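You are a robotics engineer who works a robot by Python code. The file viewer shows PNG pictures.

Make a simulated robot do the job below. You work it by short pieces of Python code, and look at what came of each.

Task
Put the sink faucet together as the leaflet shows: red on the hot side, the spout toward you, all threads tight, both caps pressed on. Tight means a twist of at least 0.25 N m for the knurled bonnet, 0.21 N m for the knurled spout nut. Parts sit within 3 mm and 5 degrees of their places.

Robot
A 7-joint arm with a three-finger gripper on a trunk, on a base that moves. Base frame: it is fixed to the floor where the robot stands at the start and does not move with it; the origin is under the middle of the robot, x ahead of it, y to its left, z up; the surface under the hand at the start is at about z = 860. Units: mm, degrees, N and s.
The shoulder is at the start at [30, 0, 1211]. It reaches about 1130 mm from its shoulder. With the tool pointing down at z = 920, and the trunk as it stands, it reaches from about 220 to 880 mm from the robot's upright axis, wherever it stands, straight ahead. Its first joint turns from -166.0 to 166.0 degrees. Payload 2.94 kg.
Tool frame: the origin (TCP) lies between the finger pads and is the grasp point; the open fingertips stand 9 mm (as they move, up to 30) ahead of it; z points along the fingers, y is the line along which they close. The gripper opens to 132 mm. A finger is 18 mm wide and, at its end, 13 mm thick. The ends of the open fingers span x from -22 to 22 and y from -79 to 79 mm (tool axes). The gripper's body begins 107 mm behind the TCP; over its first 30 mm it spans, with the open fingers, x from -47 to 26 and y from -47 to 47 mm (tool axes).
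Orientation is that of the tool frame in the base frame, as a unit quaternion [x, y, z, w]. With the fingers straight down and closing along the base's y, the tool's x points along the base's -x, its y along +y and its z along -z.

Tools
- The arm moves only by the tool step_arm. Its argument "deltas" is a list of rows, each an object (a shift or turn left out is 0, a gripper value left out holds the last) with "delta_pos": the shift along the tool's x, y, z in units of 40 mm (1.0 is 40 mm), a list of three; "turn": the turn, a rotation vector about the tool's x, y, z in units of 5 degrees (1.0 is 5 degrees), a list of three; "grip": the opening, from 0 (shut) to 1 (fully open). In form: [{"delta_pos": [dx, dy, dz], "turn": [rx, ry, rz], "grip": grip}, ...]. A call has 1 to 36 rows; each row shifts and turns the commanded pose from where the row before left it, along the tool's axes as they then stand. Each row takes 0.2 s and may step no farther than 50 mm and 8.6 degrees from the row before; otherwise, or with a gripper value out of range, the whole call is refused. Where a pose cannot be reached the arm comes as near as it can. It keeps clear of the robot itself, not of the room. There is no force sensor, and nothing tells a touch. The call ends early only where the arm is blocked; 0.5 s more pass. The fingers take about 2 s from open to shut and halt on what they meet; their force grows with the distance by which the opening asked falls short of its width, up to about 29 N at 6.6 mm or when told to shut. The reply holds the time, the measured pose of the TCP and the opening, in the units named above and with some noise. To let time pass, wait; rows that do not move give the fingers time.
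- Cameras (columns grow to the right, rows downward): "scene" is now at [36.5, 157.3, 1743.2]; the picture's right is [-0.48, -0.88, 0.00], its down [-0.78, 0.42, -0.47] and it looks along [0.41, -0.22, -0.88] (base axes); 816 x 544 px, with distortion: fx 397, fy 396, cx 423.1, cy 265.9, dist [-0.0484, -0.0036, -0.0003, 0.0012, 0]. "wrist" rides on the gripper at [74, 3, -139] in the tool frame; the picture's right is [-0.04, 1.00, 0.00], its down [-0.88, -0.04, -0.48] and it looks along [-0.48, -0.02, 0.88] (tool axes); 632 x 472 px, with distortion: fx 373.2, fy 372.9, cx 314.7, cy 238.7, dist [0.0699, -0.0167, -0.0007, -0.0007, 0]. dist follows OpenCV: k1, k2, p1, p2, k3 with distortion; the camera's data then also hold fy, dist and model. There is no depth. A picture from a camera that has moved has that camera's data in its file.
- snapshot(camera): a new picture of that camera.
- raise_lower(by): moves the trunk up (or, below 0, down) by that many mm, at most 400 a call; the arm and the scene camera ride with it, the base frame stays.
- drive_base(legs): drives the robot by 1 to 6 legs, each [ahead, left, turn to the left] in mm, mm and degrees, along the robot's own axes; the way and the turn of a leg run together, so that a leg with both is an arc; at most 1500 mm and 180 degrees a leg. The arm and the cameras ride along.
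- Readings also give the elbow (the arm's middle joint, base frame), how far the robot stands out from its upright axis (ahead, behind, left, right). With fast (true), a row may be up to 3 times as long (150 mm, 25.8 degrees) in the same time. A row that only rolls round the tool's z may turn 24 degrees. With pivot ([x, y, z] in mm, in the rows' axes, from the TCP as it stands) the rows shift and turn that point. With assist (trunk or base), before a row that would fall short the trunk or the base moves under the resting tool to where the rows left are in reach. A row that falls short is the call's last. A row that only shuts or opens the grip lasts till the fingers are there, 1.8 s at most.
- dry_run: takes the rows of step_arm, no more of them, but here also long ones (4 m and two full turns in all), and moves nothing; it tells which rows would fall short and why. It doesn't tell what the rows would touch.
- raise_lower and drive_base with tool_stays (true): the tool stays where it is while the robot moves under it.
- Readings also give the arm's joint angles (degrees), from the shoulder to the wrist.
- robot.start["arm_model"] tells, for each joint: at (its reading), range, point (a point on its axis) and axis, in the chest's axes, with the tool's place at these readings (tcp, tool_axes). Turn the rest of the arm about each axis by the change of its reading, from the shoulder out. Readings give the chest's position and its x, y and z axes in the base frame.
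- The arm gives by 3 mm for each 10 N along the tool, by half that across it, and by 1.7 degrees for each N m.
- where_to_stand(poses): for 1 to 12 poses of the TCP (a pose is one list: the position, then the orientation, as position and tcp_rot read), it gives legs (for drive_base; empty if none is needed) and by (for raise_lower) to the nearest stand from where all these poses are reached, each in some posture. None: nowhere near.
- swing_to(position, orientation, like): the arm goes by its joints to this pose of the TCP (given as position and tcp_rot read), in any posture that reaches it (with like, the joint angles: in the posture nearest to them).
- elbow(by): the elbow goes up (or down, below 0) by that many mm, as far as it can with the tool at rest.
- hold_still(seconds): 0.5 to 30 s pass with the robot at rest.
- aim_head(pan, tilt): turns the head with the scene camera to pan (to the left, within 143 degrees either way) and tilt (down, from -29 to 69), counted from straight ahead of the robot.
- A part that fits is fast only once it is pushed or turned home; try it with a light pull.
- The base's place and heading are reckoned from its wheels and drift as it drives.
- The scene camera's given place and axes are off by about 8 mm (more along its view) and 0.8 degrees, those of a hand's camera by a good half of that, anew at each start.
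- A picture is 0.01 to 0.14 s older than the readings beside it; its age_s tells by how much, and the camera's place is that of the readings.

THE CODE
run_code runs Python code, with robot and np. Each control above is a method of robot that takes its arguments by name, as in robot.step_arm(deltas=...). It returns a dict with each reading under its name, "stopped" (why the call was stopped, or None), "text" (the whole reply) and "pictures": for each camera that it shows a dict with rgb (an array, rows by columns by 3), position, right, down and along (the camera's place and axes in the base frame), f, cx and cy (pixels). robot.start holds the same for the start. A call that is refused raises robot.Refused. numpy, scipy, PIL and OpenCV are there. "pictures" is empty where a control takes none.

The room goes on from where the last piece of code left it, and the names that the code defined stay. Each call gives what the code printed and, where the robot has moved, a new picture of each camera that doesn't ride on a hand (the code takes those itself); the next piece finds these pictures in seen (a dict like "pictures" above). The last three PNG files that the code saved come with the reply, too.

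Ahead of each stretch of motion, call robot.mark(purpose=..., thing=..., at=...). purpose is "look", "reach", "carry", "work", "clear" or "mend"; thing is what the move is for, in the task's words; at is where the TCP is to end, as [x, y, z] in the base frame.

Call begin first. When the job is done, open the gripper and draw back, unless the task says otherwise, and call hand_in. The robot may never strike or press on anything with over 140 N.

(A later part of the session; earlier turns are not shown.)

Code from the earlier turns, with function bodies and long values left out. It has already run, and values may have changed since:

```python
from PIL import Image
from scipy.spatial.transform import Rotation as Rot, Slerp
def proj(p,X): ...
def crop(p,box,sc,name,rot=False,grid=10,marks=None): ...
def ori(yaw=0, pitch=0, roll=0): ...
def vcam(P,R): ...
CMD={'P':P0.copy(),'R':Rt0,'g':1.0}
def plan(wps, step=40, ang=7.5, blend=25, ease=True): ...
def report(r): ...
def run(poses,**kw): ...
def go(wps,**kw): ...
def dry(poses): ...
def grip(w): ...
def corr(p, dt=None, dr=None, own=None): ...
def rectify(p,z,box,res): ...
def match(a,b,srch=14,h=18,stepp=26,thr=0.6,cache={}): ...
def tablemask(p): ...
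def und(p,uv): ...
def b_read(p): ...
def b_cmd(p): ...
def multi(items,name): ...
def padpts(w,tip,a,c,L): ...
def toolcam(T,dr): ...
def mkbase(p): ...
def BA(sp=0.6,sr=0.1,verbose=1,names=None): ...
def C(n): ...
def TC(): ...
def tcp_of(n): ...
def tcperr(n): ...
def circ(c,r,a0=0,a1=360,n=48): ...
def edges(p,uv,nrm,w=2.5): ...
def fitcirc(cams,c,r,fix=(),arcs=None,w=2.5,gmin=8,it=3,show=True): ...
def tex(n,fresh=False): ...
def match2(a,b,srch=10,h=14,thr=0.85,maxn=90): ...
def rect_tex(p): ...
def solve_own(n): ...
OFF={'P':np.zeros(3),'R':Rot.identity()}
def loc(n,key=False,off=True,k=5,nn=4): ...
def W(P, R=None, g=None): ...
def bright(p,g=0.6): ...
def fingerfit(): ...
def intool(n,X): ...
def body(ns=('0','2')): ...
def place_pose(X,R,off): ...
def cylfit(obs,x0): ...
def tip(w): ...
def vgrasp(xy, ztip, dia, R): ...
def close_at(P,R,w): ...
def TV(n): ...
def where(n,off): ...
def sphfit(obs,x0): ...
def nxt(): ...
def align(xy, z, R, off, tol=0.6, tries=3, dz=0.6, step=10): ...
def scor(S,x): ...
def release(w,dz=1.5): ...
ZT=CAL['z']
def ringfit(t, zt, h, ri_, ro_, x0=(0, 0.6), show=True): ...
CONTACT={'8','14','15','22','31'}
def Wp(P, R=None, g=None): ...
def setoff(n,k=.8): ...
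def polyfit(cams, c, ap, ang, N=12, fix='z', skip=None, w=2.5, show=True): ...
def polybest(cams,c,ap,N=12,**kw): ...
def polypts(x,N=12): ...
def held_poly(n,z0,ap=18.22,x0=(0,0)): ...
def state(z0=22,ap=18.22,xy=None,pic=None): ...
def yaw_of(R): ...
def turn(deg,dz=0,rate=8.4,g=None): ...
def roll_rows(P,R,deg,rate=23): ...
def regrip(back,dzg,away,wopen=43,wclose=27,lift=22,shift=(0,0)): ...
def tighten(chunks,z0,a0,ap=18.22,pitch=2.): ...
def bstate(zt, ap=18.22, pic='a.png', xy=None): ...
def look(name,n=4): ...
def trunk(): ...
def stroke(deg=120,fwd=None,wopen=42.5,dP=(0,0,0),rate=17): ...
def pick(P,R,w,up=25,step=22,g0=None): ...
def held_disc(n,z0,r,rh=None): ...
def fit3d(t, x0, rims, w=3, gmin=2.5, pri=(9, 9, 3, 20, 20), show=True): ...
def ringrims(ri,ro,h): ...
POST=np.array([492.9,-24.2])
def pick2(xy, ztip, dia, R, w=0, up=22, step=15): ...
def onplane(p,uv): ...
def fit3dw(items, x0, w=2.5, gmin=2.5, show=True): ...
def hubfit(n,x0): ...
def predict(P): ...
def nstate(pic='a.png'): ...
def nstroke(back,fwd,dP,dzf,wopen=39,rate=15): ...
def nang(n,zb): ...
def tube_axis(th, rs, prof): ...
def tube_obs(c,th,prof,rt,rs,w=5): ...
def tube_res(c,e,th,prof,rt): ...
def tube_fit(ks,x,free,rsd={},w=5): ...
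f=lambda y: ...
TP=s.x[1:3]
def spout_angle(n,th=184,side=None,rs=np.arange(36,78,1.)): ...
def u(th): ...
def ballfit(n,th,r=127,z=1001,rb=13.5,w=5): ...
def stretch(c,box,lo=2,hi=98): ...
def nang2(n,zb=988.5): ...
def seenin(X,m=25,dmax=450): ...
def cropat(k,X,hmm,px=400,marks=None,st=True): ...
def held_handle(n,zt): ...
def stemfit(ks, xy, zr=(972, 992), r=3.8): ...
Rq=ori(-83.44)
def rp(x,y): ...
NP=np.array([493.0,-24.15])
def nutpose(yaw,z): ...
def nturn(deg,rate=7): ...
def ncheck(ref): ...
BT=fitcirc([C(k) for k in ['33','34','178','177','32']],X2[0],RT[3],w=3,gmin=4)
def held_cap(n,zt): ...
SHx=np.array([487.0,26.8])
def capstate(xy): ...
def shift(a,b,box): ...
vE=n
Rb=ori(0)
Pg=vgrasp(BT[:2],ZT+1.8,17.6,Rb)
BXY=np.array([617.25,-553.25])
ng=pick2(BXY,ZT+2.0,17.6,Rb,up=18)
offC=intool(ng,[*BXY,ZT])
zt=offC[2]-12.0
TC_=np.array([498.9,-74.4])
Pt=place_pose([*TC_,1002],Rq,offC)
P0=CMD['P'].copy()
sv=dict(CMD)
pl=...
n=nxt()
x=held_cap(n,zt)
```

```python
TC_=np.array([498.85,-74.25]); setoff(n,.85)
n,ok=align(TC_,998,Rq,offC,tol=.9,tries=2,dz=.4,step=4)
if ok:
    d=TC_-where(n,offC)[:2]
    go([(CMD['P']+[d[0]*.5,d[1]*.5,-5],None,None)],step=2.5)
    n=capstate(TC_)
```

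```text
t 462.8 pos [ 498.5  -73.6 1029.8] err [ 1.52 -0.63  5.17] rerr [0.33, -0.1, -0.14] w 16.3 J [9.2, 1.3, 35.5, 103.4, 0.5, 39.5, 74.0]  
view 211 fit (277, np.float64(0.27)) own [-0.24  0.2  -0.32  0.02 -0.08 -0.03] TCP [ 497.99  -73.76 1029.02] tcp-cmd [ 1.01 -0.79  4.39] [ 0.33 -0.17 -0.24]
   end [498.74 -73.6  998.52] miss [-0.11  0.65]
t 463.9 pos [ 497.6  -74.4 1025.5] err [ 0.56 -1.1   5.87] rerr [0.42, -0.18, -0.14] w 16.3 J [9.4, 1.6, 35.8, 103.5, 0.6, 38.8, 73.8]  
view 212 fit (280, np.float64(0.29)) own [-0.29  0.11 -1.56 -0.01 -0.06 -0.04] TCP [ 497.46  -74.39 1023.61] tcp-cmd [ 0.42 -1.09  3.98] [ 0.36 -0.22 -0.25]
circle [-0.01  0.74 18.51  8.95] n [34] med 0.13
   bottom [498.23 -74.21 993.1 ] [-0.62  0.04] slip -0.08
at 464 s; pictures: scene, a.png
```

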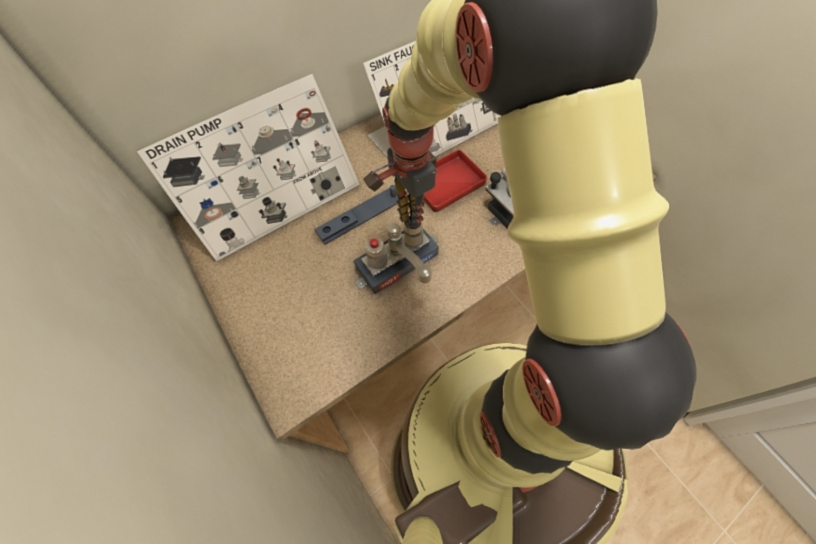

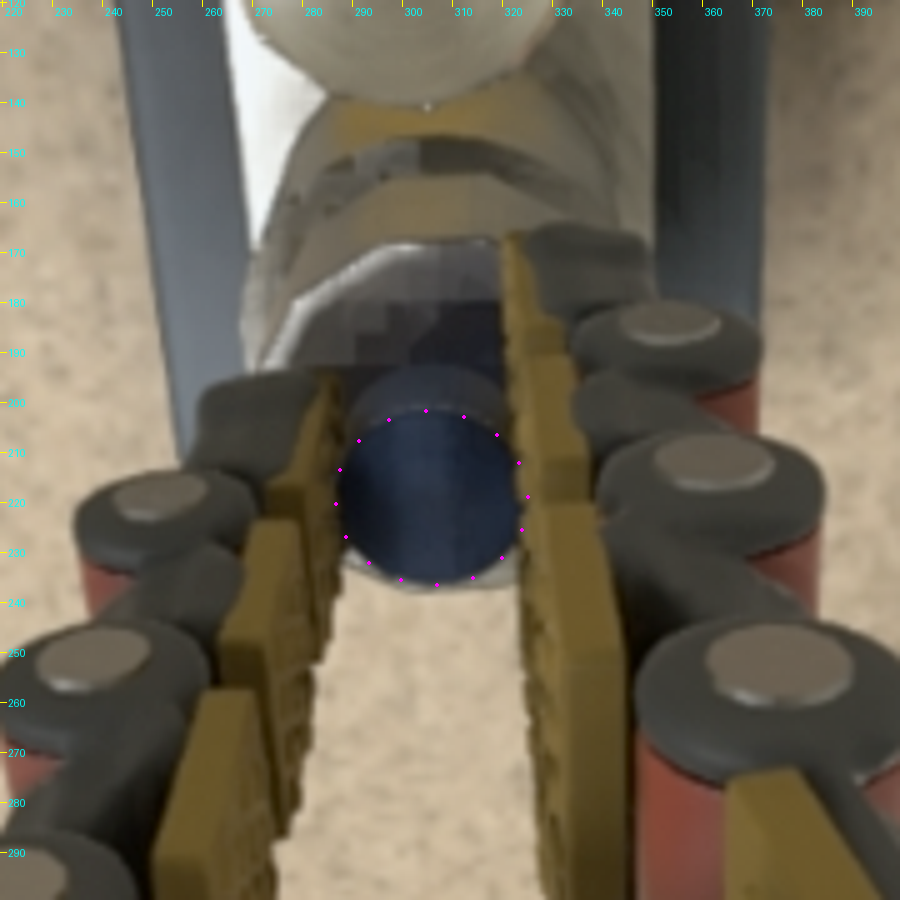

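```python
robot.mark(purpose='work',thing='blue cap',at=[float(v) for v in place_pose([*TC_,986.8],Rq,offC)])
P=CMD['P']+[.5,0,-16]
run(plan([(P,None,None)],step=2.6)+[(P,CMD['R'],None)]*2)
n=capstate(TC_); vP=n; dz=tcperr(n)[0][2]
go([(CMD['P']+[0,0,dz-3.2],None,None)],step=3)
n=capstate(TC_)
regs2={'cap':(290,192,320,238),'handle far':(291,237,320,250),'nut':(262,90,335,150),'table':(400,60,520,160)}
print({r:shift(vP,n,b).tolist() for r,b in regs2.items()})
```

```text
t 466.0 pos [ 497.3  -73.8 1017.9] err [-0.24 -0.5  14.27] rerr [0.26, -0.19, -0.14] w 16.3 J [9.2, 2.7, 36.2, 102.8, 0.4, 38.2, 74.1]  
view 213 fit (277, np.float64(0.3)) own [-0.37 -0.3  -0.24 -0.01 -0.04 -0.06] TCP [ 497.91  -74.22 1017.06] tcp-cmd [ 0.37 -0.92 13.44] [ 0.26 -0.26 -0.23]
circle [-0.05  0.69 18.51  8.99] n [40] med 0.09
   bottom [498.7  -74.09 986.56] [-0.15  0.16] slip 0.01
t 467.2 pos [ 497.5  -73.9 1018.1] err [-0.04 -0.6   4.24] rerr [0.42, -0.18, -0.14] w 16.3 J [9.4, 2.1, 36.2, 103.3, 0.6, 38.0, 73.7]  
view 214 fit (281, np.float64(0.33)) own [-0.37 -0.27 -0.31 -0.04 -0.05 -0.06] TCP [ 498.1   -74.39 1017.22] tcp-cmd [ 0.56 -1.09  3.36] [ 0.36 -0.27 -0.22]
circle [-0.04  0.71 18.51  8.99] n [40] med 0.1
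   bottom [498.9  -74.21 986.72] [0.05 0.04] slip 0.01
{'cap': [0.03, -0.01], 'handle far': [-0.01, -0.04], 'nut': [-0.3, -0.27], 'table': [-0.43, -0.13]}
at 467 s; pictures: scene, a.png
```

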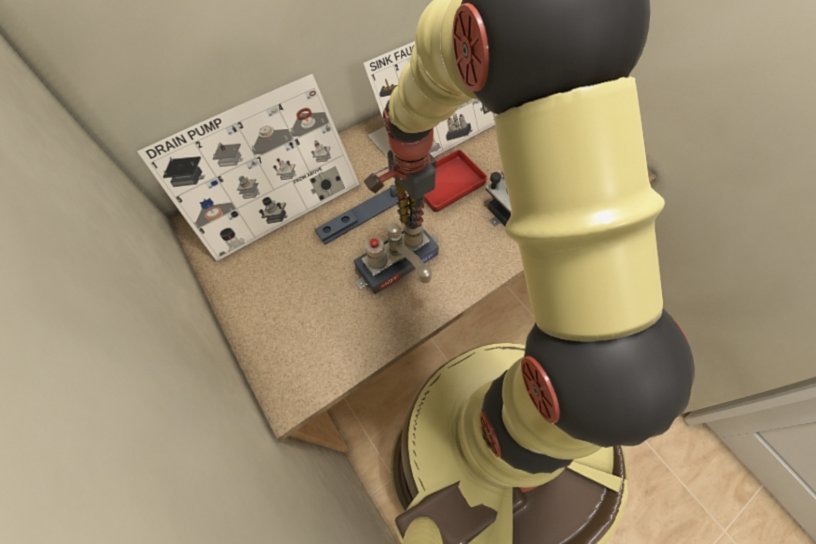

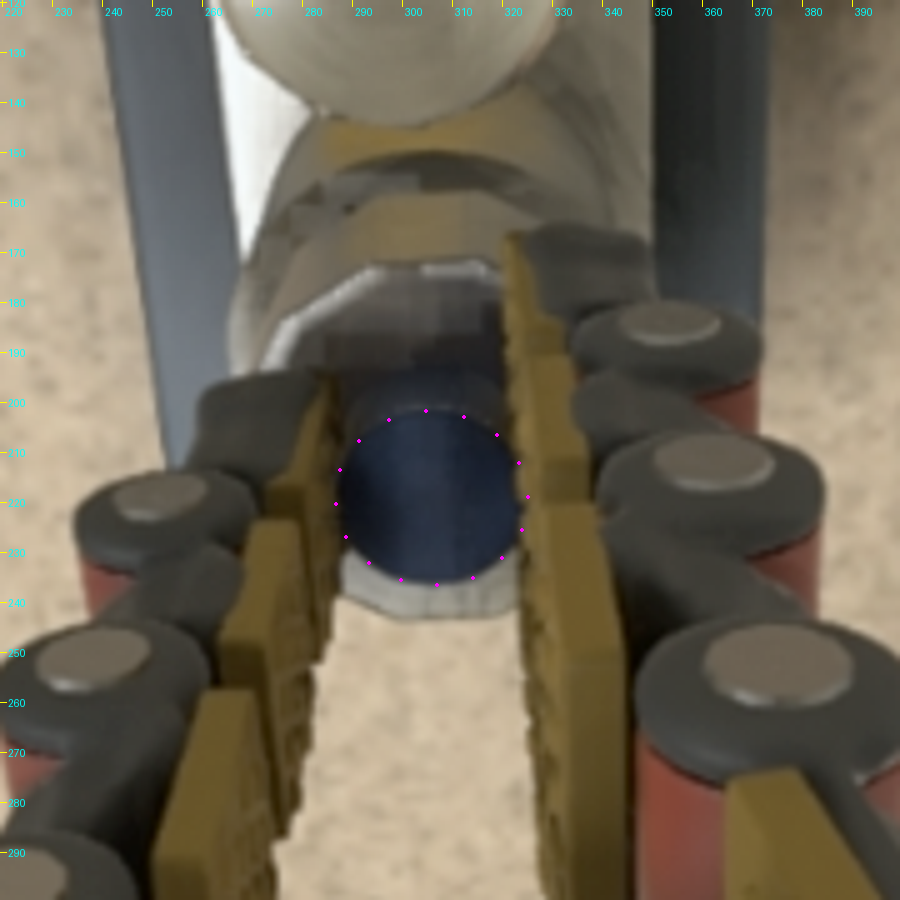

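```python
def edgev(k,us,v0,w=2.5):
    uv=np.c_[us,np.full(len(us),v0,float)]; e,g=edges(C(k),uv,np.tile([0,1.],(len(us),1)),w); return np.round(np.mean(e[:,1]),2)
def edgeu(k,u0,vs,w=2.5):
    uv=np.c_[np.full(len(vs),u0,float),vs]; e,g=edges(C(k),uv,np.tile([1.,0],(len(vs),1)),w); return np.round(np.mean(e[:,0]),2)
for k in ['213','214']:
    print(k,'handle far',edgev(k,np.arange(300,314.),242.7),'cap far',edgev(k,np.arange(303,310.),236.3,1.5),'nut edge',edgev(k,np.arange(294,304.),144),'block R',edgeu(k,372,np.arange(130,160.)),'plate R',edgeu(k,350,np.arange(125,160.)),'sleeve L',edgeu(k,265.5,np.arange(178,190.),1.5))
for k in ['193','195','196','198','199','200','201','203','204','205']:
    print(k,'handle far',edgev(k,np.arange(301,313.),242.7),'cap far',edgev(k,np.arange(303,310.),235.8,1.5),'green',edgev(k,np.arange(305,316.),260,2))
b=(255,130,360,255)
multi([(stretch(C(k),b,1,97),b,6) for k in ['213','214']],'a.png')
```

```text
213 handle far 244.22 cap far 236.52 nut edge 144.42 block R 373.43 plate R 350.33 sleeve L 265.79
214 handle far 243.86 cap far 236.51 nut edge 144.38 block R 373.06 plate R 349.84 sleeve L 265.56
193 handle far 242.57 cap far 235.81 green 258.63
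195 handle far 242.55 cap far 235.82 green 258.78
196 handle far 242.55 cap far 235.86 green 258.73
198 handle far 242.67 cap far 235.88 green 258.84
199 handle far 241.86 cap far 235.85 green 258.53
200 handle far 243.52 cap far 236.23 green 259.82
201 handle far 242.56 cap far 236.25 green 258.74
203 handle far 242.58 cap far 236.27 green 259.04
204 handle far 242.57 cap far 236.26 green 259.0
205 handle far 242.57 cap far 236.27 green 258.95
at 467 s; pictures: a.png
```

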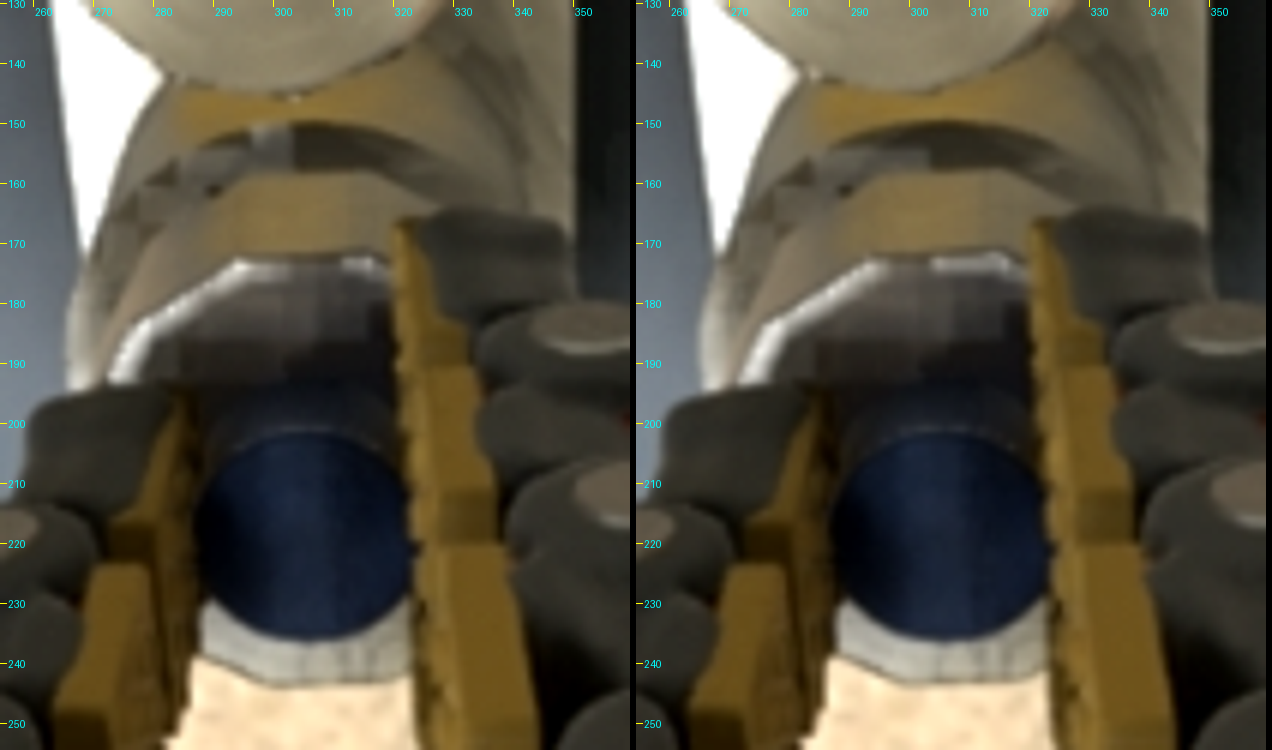

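```python
run([(CMD['P']+[0,0,1.0],CMD['R'],None)])
n=capstate(TC_)
for k in ['213','214',n]:
    print(k,'handle far',edgev(k,np.arange(300,314.),243),'cap far',edgev(k,np.arange(303,310.),236.3,1.5),'nut edge',edgev(k,np.arange(294,304.),144),'block R',edgeu(k,372,np.arange(130,160.)),'plate R',edgeu(k,350,np.arange(125,160.)))
```

```text
t 467.5 pos [ 497.4  -73.9 1018.1] err [-0.14 -0.6   3.24] rerr [0.34, -0.27, -0.14] w 16.3 J [9.4, 2.0, 36.2, 103.5, 0.6, 37.9, 73.7]  
view 215 fit (282, np.float64(0.32)) own [-0.35 -0.37 -0.27 -0.   -0.04 -0.06] TCP [ 498.    -74.39 1017.22] tcp-cmd [ 0.46 -1.09  2.36] [ 0.36 -0.33 -0.22]
circle [-0.04  0.72 18.51  8.98] n [40] med 0.09
   bottom [498.84 -74.21 986.72] [-0.01  0.04] slip 0.0
213 handle far 244.22 cap far 236.52 nut edge 144.42 block R 373.43 plate R 350.33
214 handle far 243.86 cap far 236.51 nut edge 144.38 block R 373.06 plate R 349.84
215 handle far 243.86 cap far 236.51 nut edge 144.27 block R 373.03 plate R 349.82
at 468 s; pictures: scene, a.png
```

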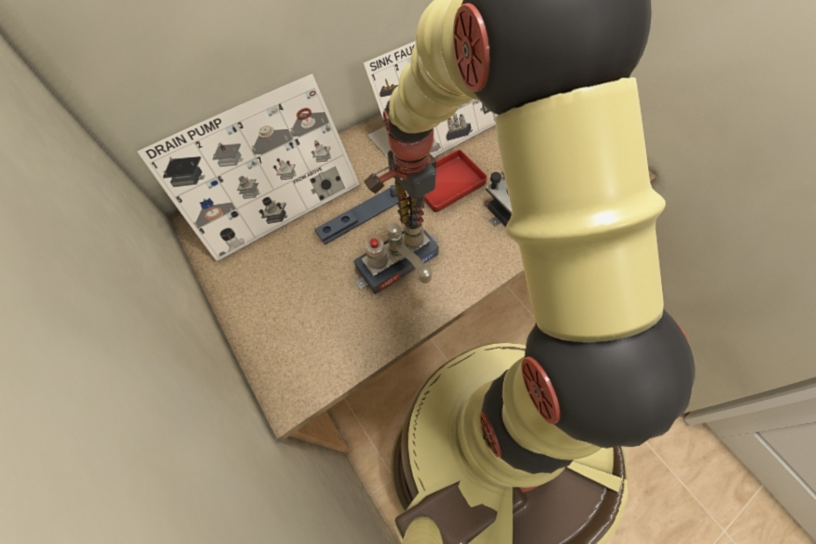

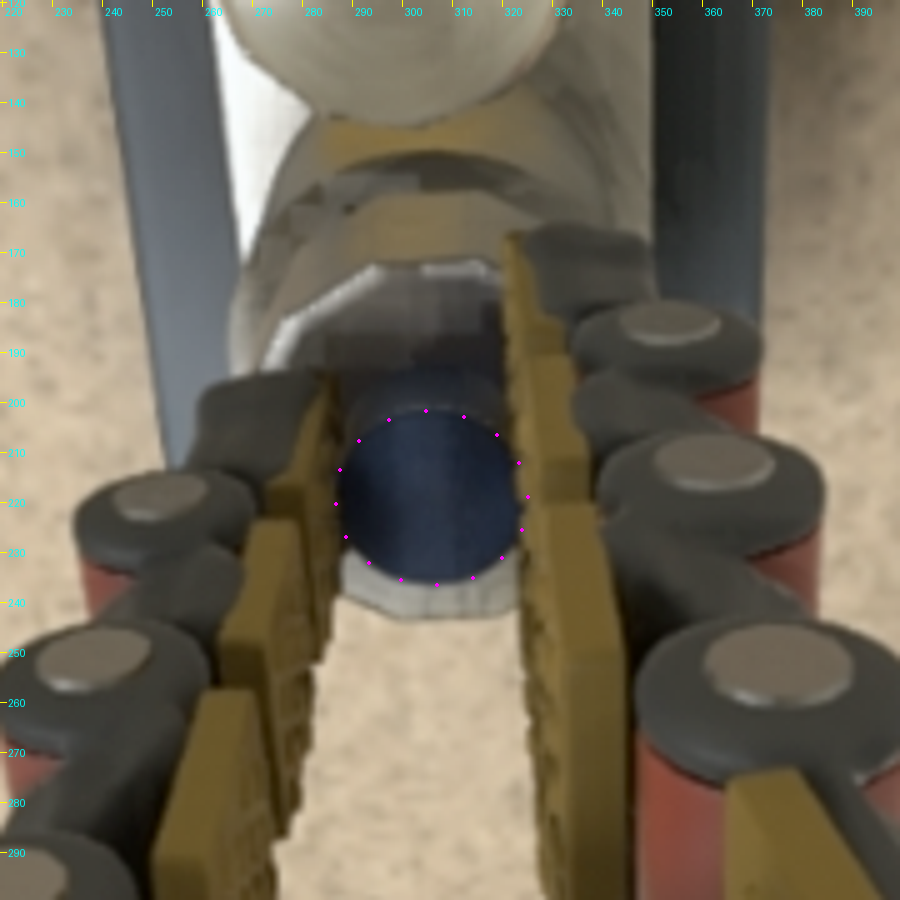

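```python
robot.mark(purpose='clear',thing='blue cap',at=[498.,-74.,1075.])
P0=CMD['P']+[0,0,-2.0]
run([(P0,CMD['R'],None),(P0,CMD['R'],40/132)])
go([(P0+[0,0,62],None,None)],step=22)
n=nxt(); loc(n); vF=n
fitcirc([C(n)],[*TC_,998.7],8.9,fix='z',w=3,gmin=3); fitcirc([C(n)],[*SHx,998.7],8.9,fix='z',w=3,gmin=3)
for k in ['206','210','215',n]: tube_fit([k],np.r_[184.5,TP,9.48],[0],w=6)
Image.fromarray(bright(C(n),.85)['rgb']).resize((1264,944),Image.BICUBIC).save('a.png')
```

```text
t 468.6 pos [ 496.5  -76.1 1017.6] err [-1.04 -2.8   4.74] rerr [0.42, -0.18, -0.14] w 39.4 J [9.5, 2.0, 36.3, 103.4, 0.6, 37.9, 73.7]  
t 469.8 pos [ 497.3  -73.4 1078.2] err [-0.24 -0.1   3.34] rerr [0.34, -0.27, -0.14] w 39.4 J [9.3, -1.9, 32.5, 103.7, 0.5, 45.4, 74.0]  
view 216 fit (294, np.float64(0.22)) own [ 0.02 -0.19  0.38 -0.01 -0.08 -0.06] TCP [ 496.42  -74.   1078.96] tcp-cmd [-1.11 -0.7   4.09] [ 0.32 -0.36 -0.23]
circle [498.74 -74.37 998.7    8.8 ] n [55] med 0.1
Traceback (most recent call last):
  File "code186", line 7, in <module>
    fitcirc([C(n)],[*TC_,998.7],8.9,fix='z',w=3,gmin=3); fitcirc([C(n)],[*SHx,998.7],8.9,fix='z',w=3,gmin=3)
                                                         ~~~~~~~^^^^^^^^^^^^^^^^^^^^^^^^^^^^^^^^^^^^^^^^^^^^
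  File "code14", line 74, in fitcirc
    s=least_squares(f,x[free],loss='cauchy',f_scale=.25); x[free]=s.x
  File "code14", line 73, in f
    return np.concatenate(o)
           ~~~~~~~~~~~~~~^^^
ValueError: need at least one array to concatenate
at 470 s; pictures: scene
```

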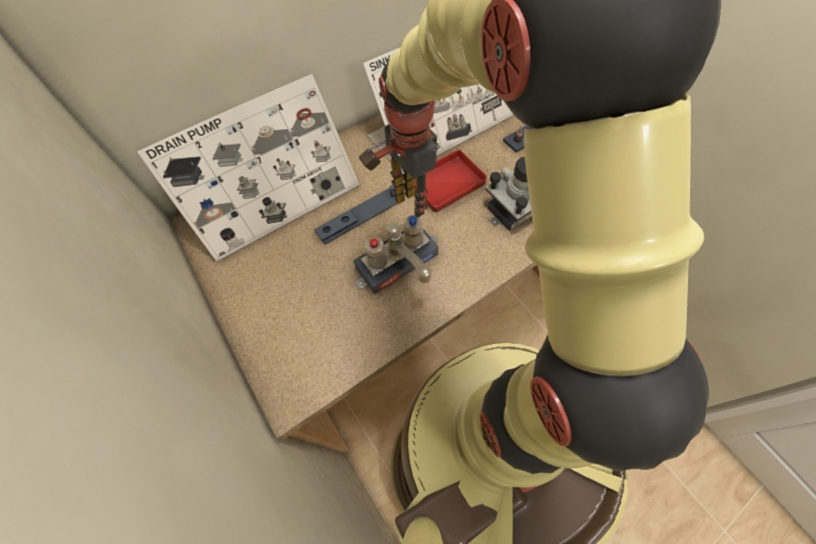

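```python
for k in ['185','206','210','215',n]:
    try: tube_fit([k],np.r_[184.5,TP,9.48],[0],w=6)
    except Exception as e: print(k,e)
Image.fromarray(bright(C(n),.85)['rgb']).resize((1264,944),Image.BICUBIC).save('a.png')
crop(seen['scene'],(340,200,460,300),8,'b.png')
```

```text
['185'] [184.61 966.71   0.6    9.48] [54] 0.08
['206'] [184.98 966.71   0.6    9.48] [33] 0.53
['210'] [184.33 966.71   0.6    9.48] [54] 0.08
['215'] [184.33 966.71   0.6    9.48] [53] 0.07
['216'] [184.28 966.71   0.6    9.48] [54] 0.07
at 470 s; pictures: a.png, b.png
```

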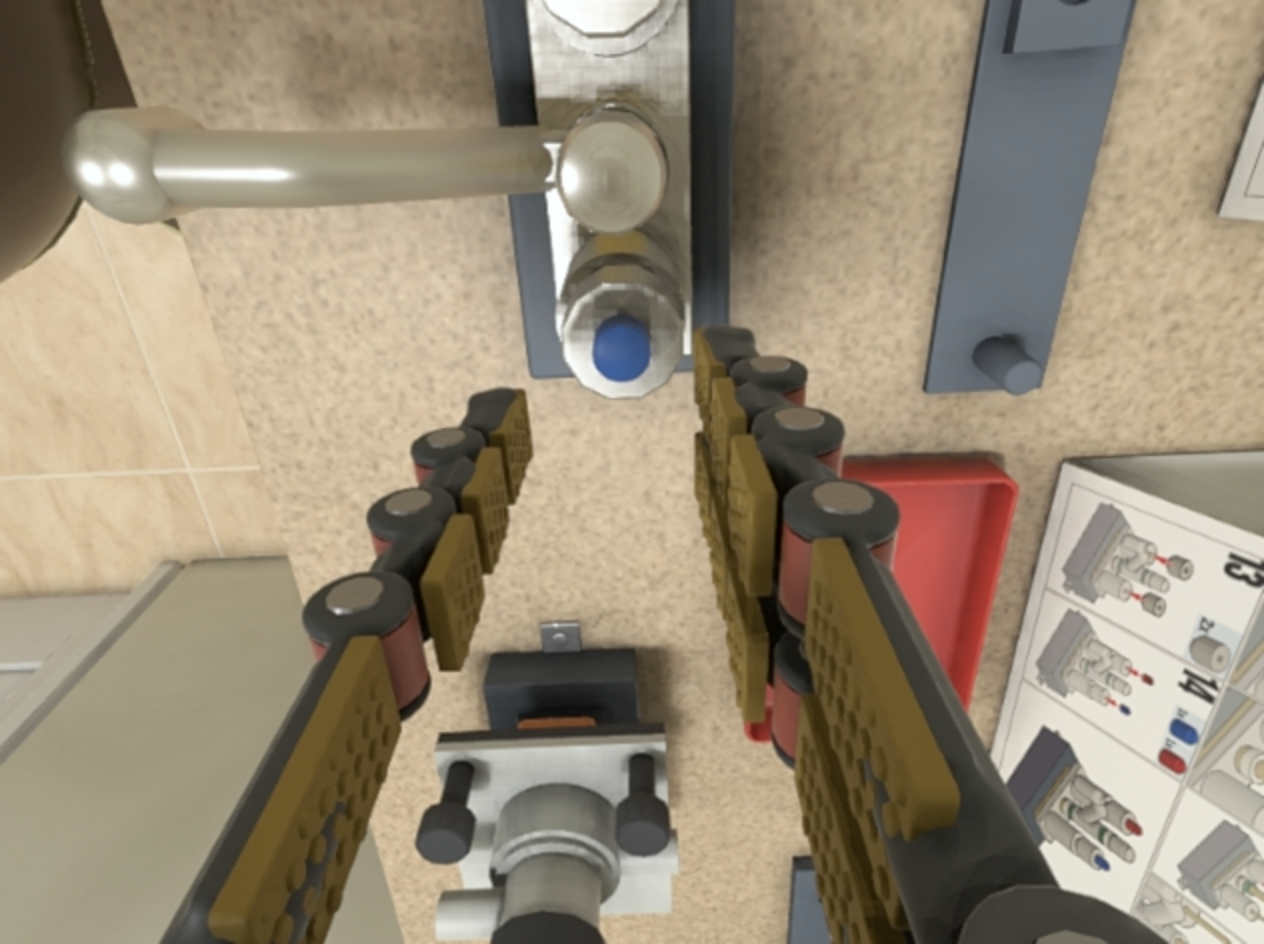

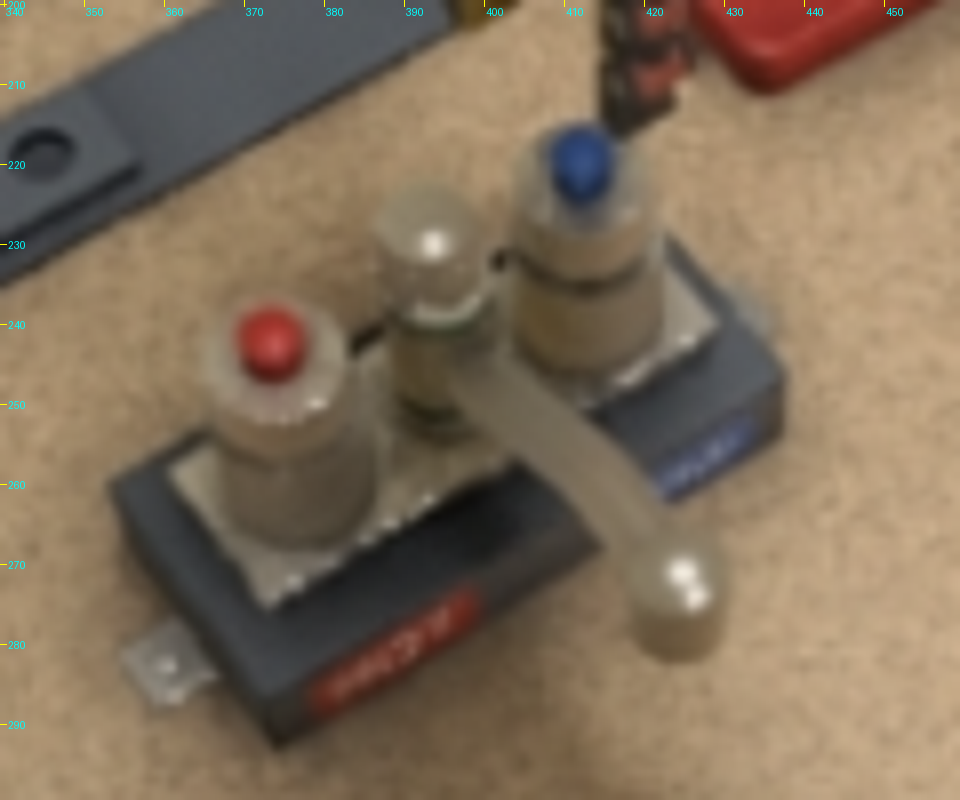

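```python
ballfit(vF,184.3,r=125)
robot.mark(purpose='clear',thing='sink faucet',at=[470.,-110.,1150.])
go([Wp([470,-110,1150],Rq,70)],step=30)
n=nxt(); loc(n)
tube_fit([n],np.r_[184.3,TP,9.48],[0],w=4); 
try: ballfit(n,184.3,r=125)
except Exception as e: print(e)
Image.fromarray(bright(C(n),.85)['rgb']).resize((1264,944),Image.BICUBIC).save('a.png')
```

```text
ball [ 368.19  -32.67 1001.  ] rb 13.71 r 125.0 angle 183.88 0.18
t 471.0 pos [ 469.5 -111.4 1150.1] err [-0.97 -2.32  3.6 ] rerr [0.42, -0.22, -0.07] w 69.7 J [14.5, -7.4, 28.3, 104.8, 0.5, 53.9, 68.8]  
view 217 fit (331, np.float64(0.23)) own [-0.39  0.46  0.5  -0.07 -0.1  -0.04] TCP [ 470.43 -111.1  1150.71] tcp-cmd [-0.04 -2.03  4.21] [ 0.29 -0.33 -0.19]
['217'] [184.35 966.71   0.6    9.48] [26] 0.05
ball [ 368.76  -32.99 1001.  ] rb 13.26 r 124.5 angle 184.05 0.38
at 471 s; pictures: scene, a.png
```

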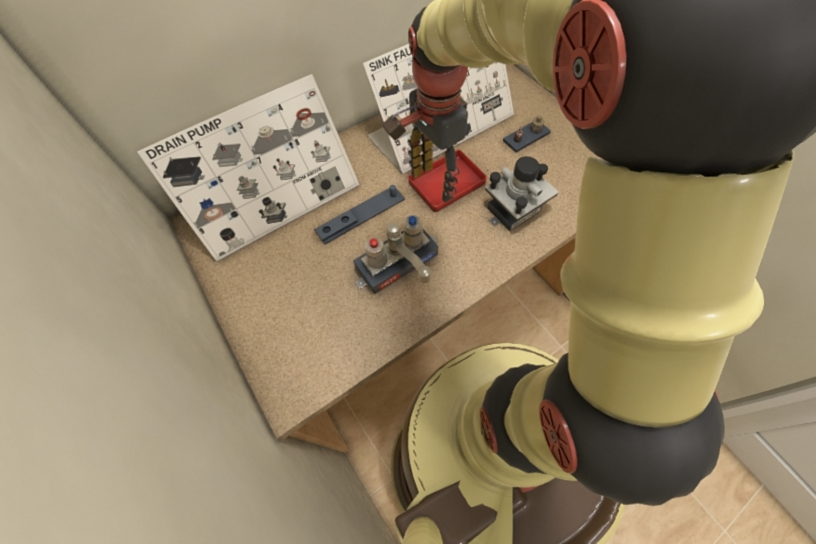

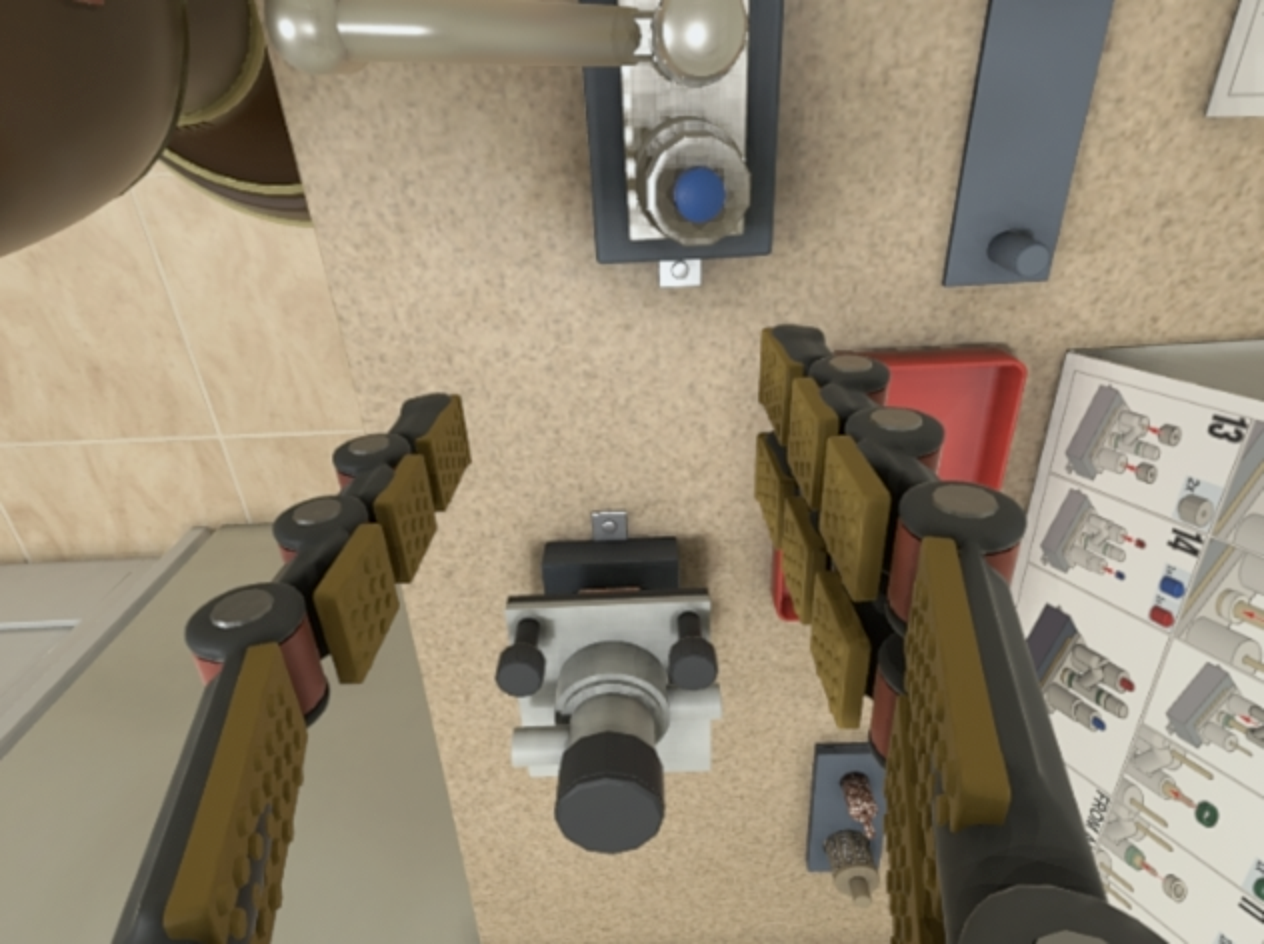

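```python
TH=186.5; Rp=ori(TH-180); yh=u(TH-90)
Pa=np.r_[POST+88*u(184.0)-4*yh,1024.5]; Pb=np.r_[POST+88*u(TH)-10.55*yh,1024.5]
robot.mark(purpose='reach',thing='spout',at=[float(v) for v in Pa])
OFF['P']=np.array([.6,-1.4,4.6]); OFF['R']=Rot.identity()
pl=plan([W(np.r_[POST+88*u(184.0),1085],ori(0),39),W(np.r_[POST+88*u(184.0),1050],Rp,39),W(Pa,Rp,39)],step=20,blend=20)
for p in pl: print(p[0],round(yaw_of(p[1])))
dry(pl); run(pl)
n=nxt(); loc(n); vG=n; th,e=ballfit(n,184,r=125); hp=nang2(n,988.3)
crop(bright(C(n),.8),(130,60,480,440),2.6,'a.png',marks=np.r_[e,proj(C(n),polypts(hp))])
```

```text
[ 467.67 -105.67 1143.69] -80
[ 462.08  -98.87 1138.08] -73
[ 456.48  -92.07 1132.47] -66
[ 450.88  -85.27 1126.86] -59
[ 445.28  -78.46 1121.25] -52
[ 439.68  -71.66 1115.64] -44
[ 434.08  -64.86 1110.03] -37
[ 428.48  -58.06 1104.42] -30
[ 422.88  -51.25 1098.81] -23
[ 417.28  -44.45 1093.2 ] -16
[ 411.68  -37.65 1087.58] -9
[ 406.6   -31.47 1080.76] -2
[ 404.54  -28.97 1066.76] 3
[ 404.55  -29.21 1047.94] 6
[ 404.8   -31.46 1029.23] 6
[ 404.97  -32.91 1019.9 ] 6
every row is in reach
t 474.7 pos [ 405.1  -33.4 1024.9] err [ 0.13 -0.49  5.  ] rerr [0.0, 0.0, -0.88] w 38.5 J [5.3, -10.2, 38.7, 116.8, 0.1, 34.6, -11.1]  
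view 218 fit (416, np.float64(0.24)) own [ 0.42  0.18 -0.27 -0.03 -0.04  0.03] TCP [ 405.14  -33.48 1024.05] tcp-cmd [ 0.17 -0.57  4.15] [ 0.02 -0.01 -0.8 ]
ball [ 368.59  -32.47 1001.  ] rb 13.65 r 124.6 angle 183.81 0.06
poly [493.   -24.16 988.3   14.45  25.07] 0.05
   nut angle 25.1 in pads 10.6
at 475 s; pictures: scene, a.png
```

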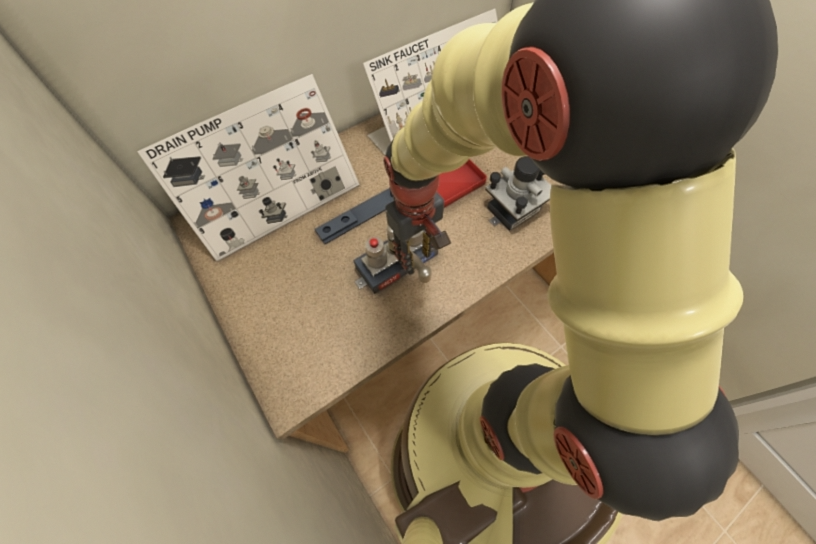

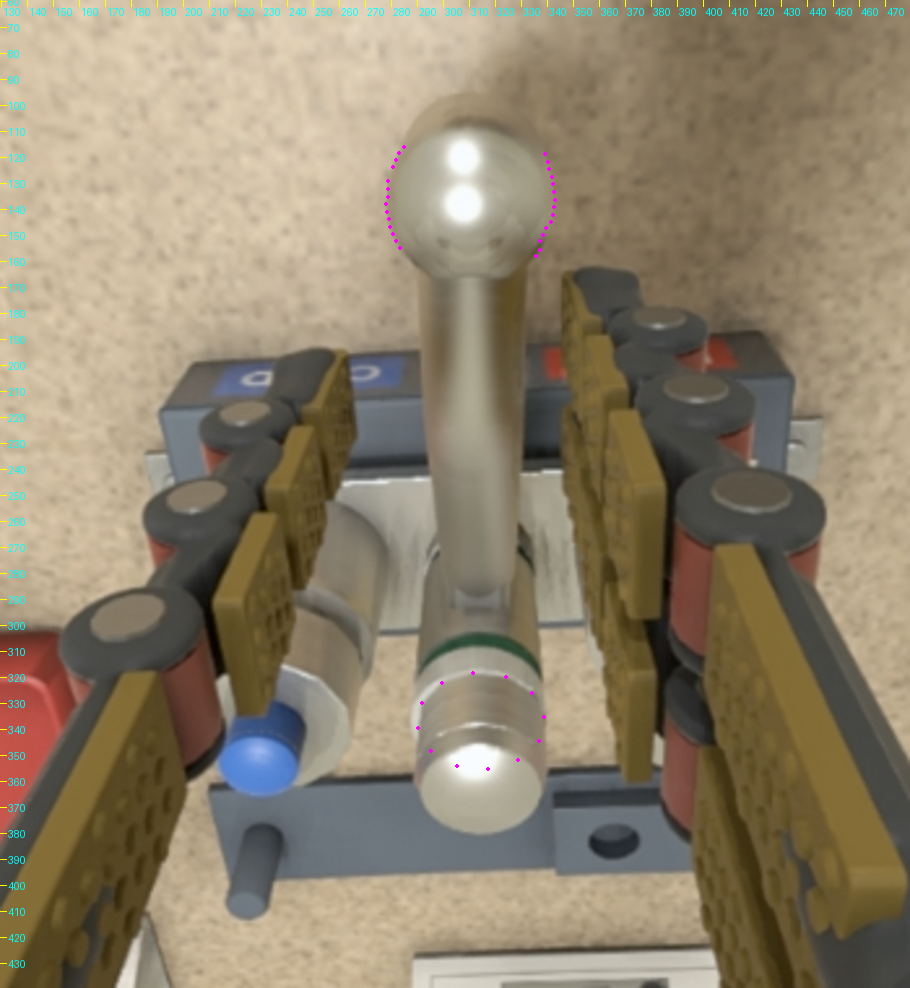

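```python
robot.mark(purpose='work',thing='spout',at=[float(v) for v in Pb])
OFF['P']=np.array([.3,-.9,4.3]); OFF['R']=Rot.from_rotvec([0,0,-.5],degrees=True)
go([W(Pb+np.r_[.25*yh,0],Rp)],step=3)
n=nxt(); CONTACT.add(n); loc(n,off=False); th,e=ballfit(n,186.3,r=125,w=7); hp=nang2(n,988.3)
multi([cropat(k,[*POST,997],22,px=520) for k in [vG,n]],'a.png')
```

```text
t 476.0 pos [ 405.6  -42.9 1023.3] err [-0.73  0.6   3.1 ] rerr [-0.12, 0.11, -0.81] w 38.5 J [6.8, -10.0, 38.6, 116.5, 0.1, 34.7, -13.0]  
view 219 fit (415, np.float64(0.23)) own [ 0.24 -0.63 -0.55  0.04 -0.03 -0.01] TCP [ 406.37  -43.48 1024.34] tcp-cmd [0.04 0.02 4.14] [-0.01 -0.01 -0.82]
ball [ 368.87  -37.04 1001.  ] rb 13.61 r 124.7 angle 185.91 0.11
poly [492.95 -24.14 988.3   14.45  26.95] 0.11
   nut angle 26.9 in pads 9.2
at 476 s; pictures: scene, a.png
```

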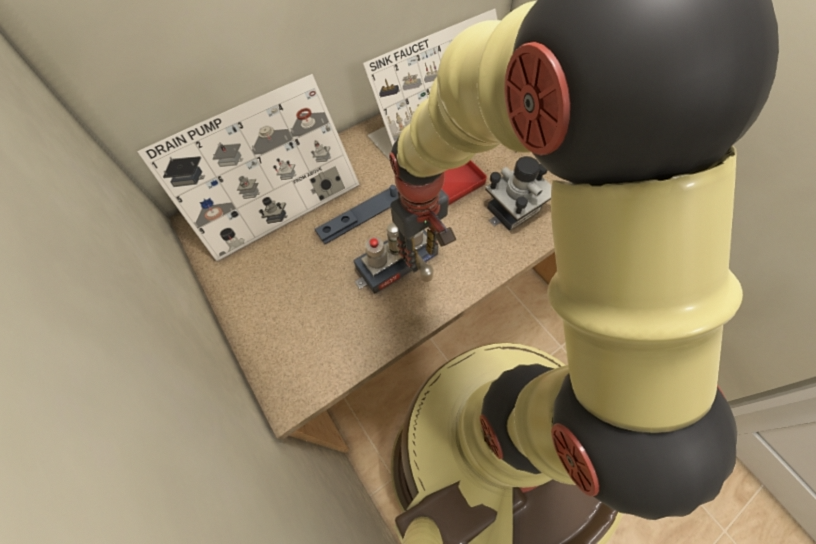

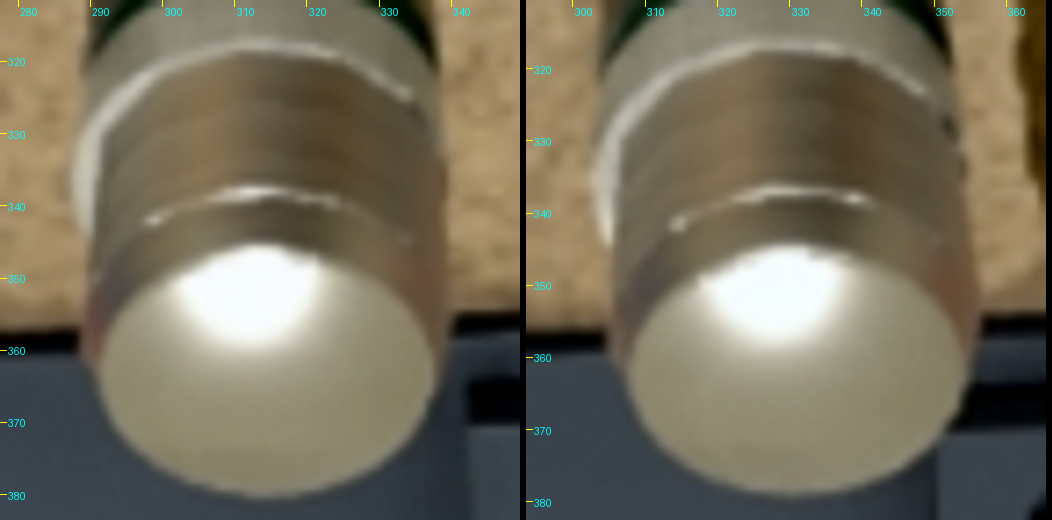

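```python
TH=187.6; yh=u(TH-90); Pb=np.r_[POST+88*u(TH)-10.3*yh,1024.5]
OFF['P']=np.array([.2,-.4,4.2])
go([W(Pb,ori(TH-180))],step=2)
n=nxt(); CONTACT.add(n); loc(n,off=False); th,e=ballfit(n,187.5,r=125,w=7); hp=nang2(n,988.3)
Y0=((hp[4]+15)%30-15)+.3; print('yaw',Y0)
NOFF=np.array([-4.6,.3,0]); OFF['P']=np.array([1.0,-1.5,5.0]); OFF['R']=Rot.identity()
Pg,Rg=nutpose(Y0,1021.2)
robot.mark(purpose='mend',thing='spout nut',at=[float(v) for v in Pg])
P=CMD['P'].copy()
go([(P+np.r_[9*yh-14*u(TH),0],None,None),W(np.r_[POST+40*u(TH),1022.5],ori(4)),W(Pg,Rg)],step=18,blend=8)
n=nxt(); loc(n); print('to go',Pg-tcp_of(n)[0],'nut in tool',intool(n,[*NP,1000]))
crop(bright(C(n),.8),(170,100,450,330),4,'a.png')
```

```text
t 476.8 pos [ 406.5  -45.7 1023.2] err [-0.34 -0.05  2.9 ] rerr [0.12, -0.11, -0.65] w 38.5 J [7.3, -9.9, 38.6, 116.5, 0.5, 34.7, -15.1]  
view 220 fit (414, np.float64(0.22)) own [ 0.89 -0.6  -0.04  0.06 -0.02 -0.02] TCP [ 406.63  -45.92 1024.22] tcp-cmd [-0.21 -0.27  3.92] [ 0.19 -0.08 -0.68]
ball [ 369.11  -40.42 1001.  ] rb 13.77 r 124.8 angle 187.47 0.14
poly [492.95 -24.12 988.3   14.45   0.27] 0.13
   nut angle 0.3 in pads 7.2
yaw 0.5657005053403605
t 479.0 pos [ 488.5  -22.3 1019.7] err [1.1 0.7 3.5] rerr [0.0, -0.34, -0.45] w 38.5 J [3.1, -0.2, 36.9, 105.3, 0.1, 37.5, -3.3]  
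view 221 fit (383, np.float64(0.21)) own [ 0.8  -1.26 -0.26 -0.01 -0.01 -0.07] TCP [ 488.83  -23.91 1020.09] tcp-cmd [ 1.42 -0.92  3.89] [-0.02 -0.33 -0.48]
to go [-0.42 -0.58  1.11] nut in tool [-4.06 -0.24 20.12]
at 479 s; pictures: scene, a.png
```

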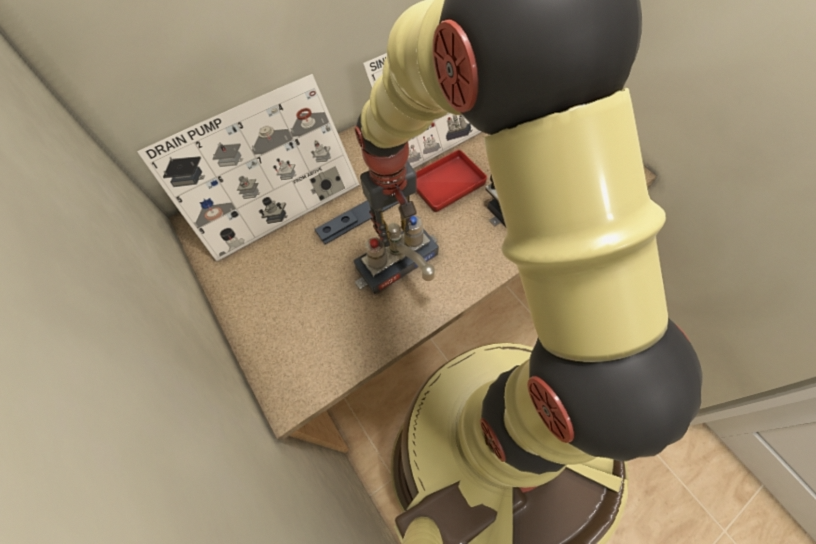

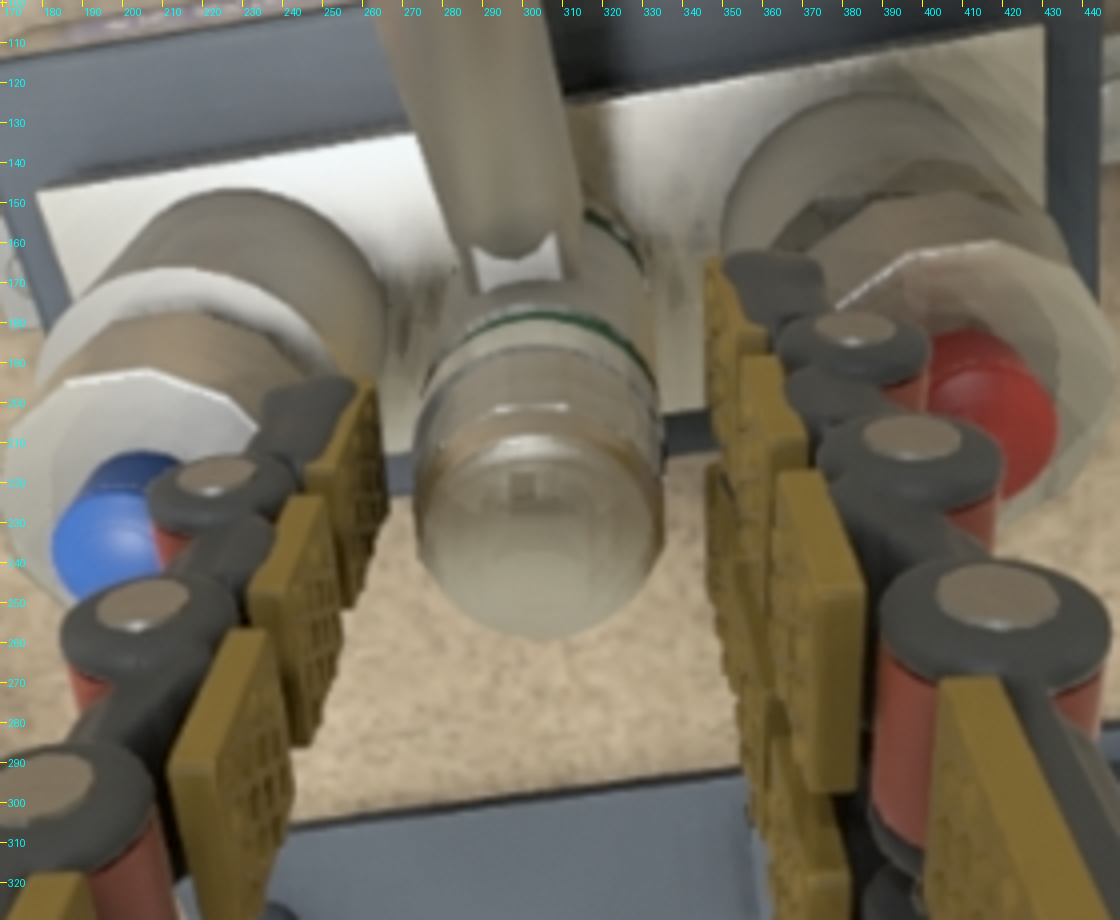

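```python
OFF['P']=np.array([1.3,-1.1,4.2]); YW=[Y0]
p,r_,_=W(*nutpose(Y0,1021))
run([(p,r_,None),(p,r_,0)])
robot.mark(purpose='work',thing='spout nut',at=[float(v) for v in nutpose(Y0-13,1021)[0]])
nturn(13,rate=3.3); n=ncheck(['184','221']); hp=nang2(n,988.3)
```

```text
t 480.0 pos [ 488.6  -22.7 1020.2] err [1.5 0.7 3.4] rerr [-0.0, -0.44, -0.59] w 28.8 J [3.2, -0.2, 36.9, 105.3, 0.1, 37.6, -3.4]  
t 481.2 pos [ 488.5  -21.8 1020.2] err [1.36 0.55 3.4 ] rerr [-0.01, -0.1, -0.11] w 29.2 J [3.1, 0.0, 36.8, 105.1, 0.1, 38.0, 9.2]  
view 222 fit (391, np.float64(0.22)) own [ 0.62 -1.81  0.27  0.03  0.13  0.18] TCP [ 488.89  -23.4  1020.58] tcp-cmd [ 1.74 -1.05  3.78] [-0.01  0.1   0.09]
   lag 0.09 nut in tool [-4.25  0.15 20.57]
['222'] [186.37 966.71   0.6    9.48] [54] 0.06
poly [491.7  -24.47 988.3   14.45  23.66] 0.58
   nut angle 23.7 in pads -5.9
at 481 s; pictures: scene, a.png
```

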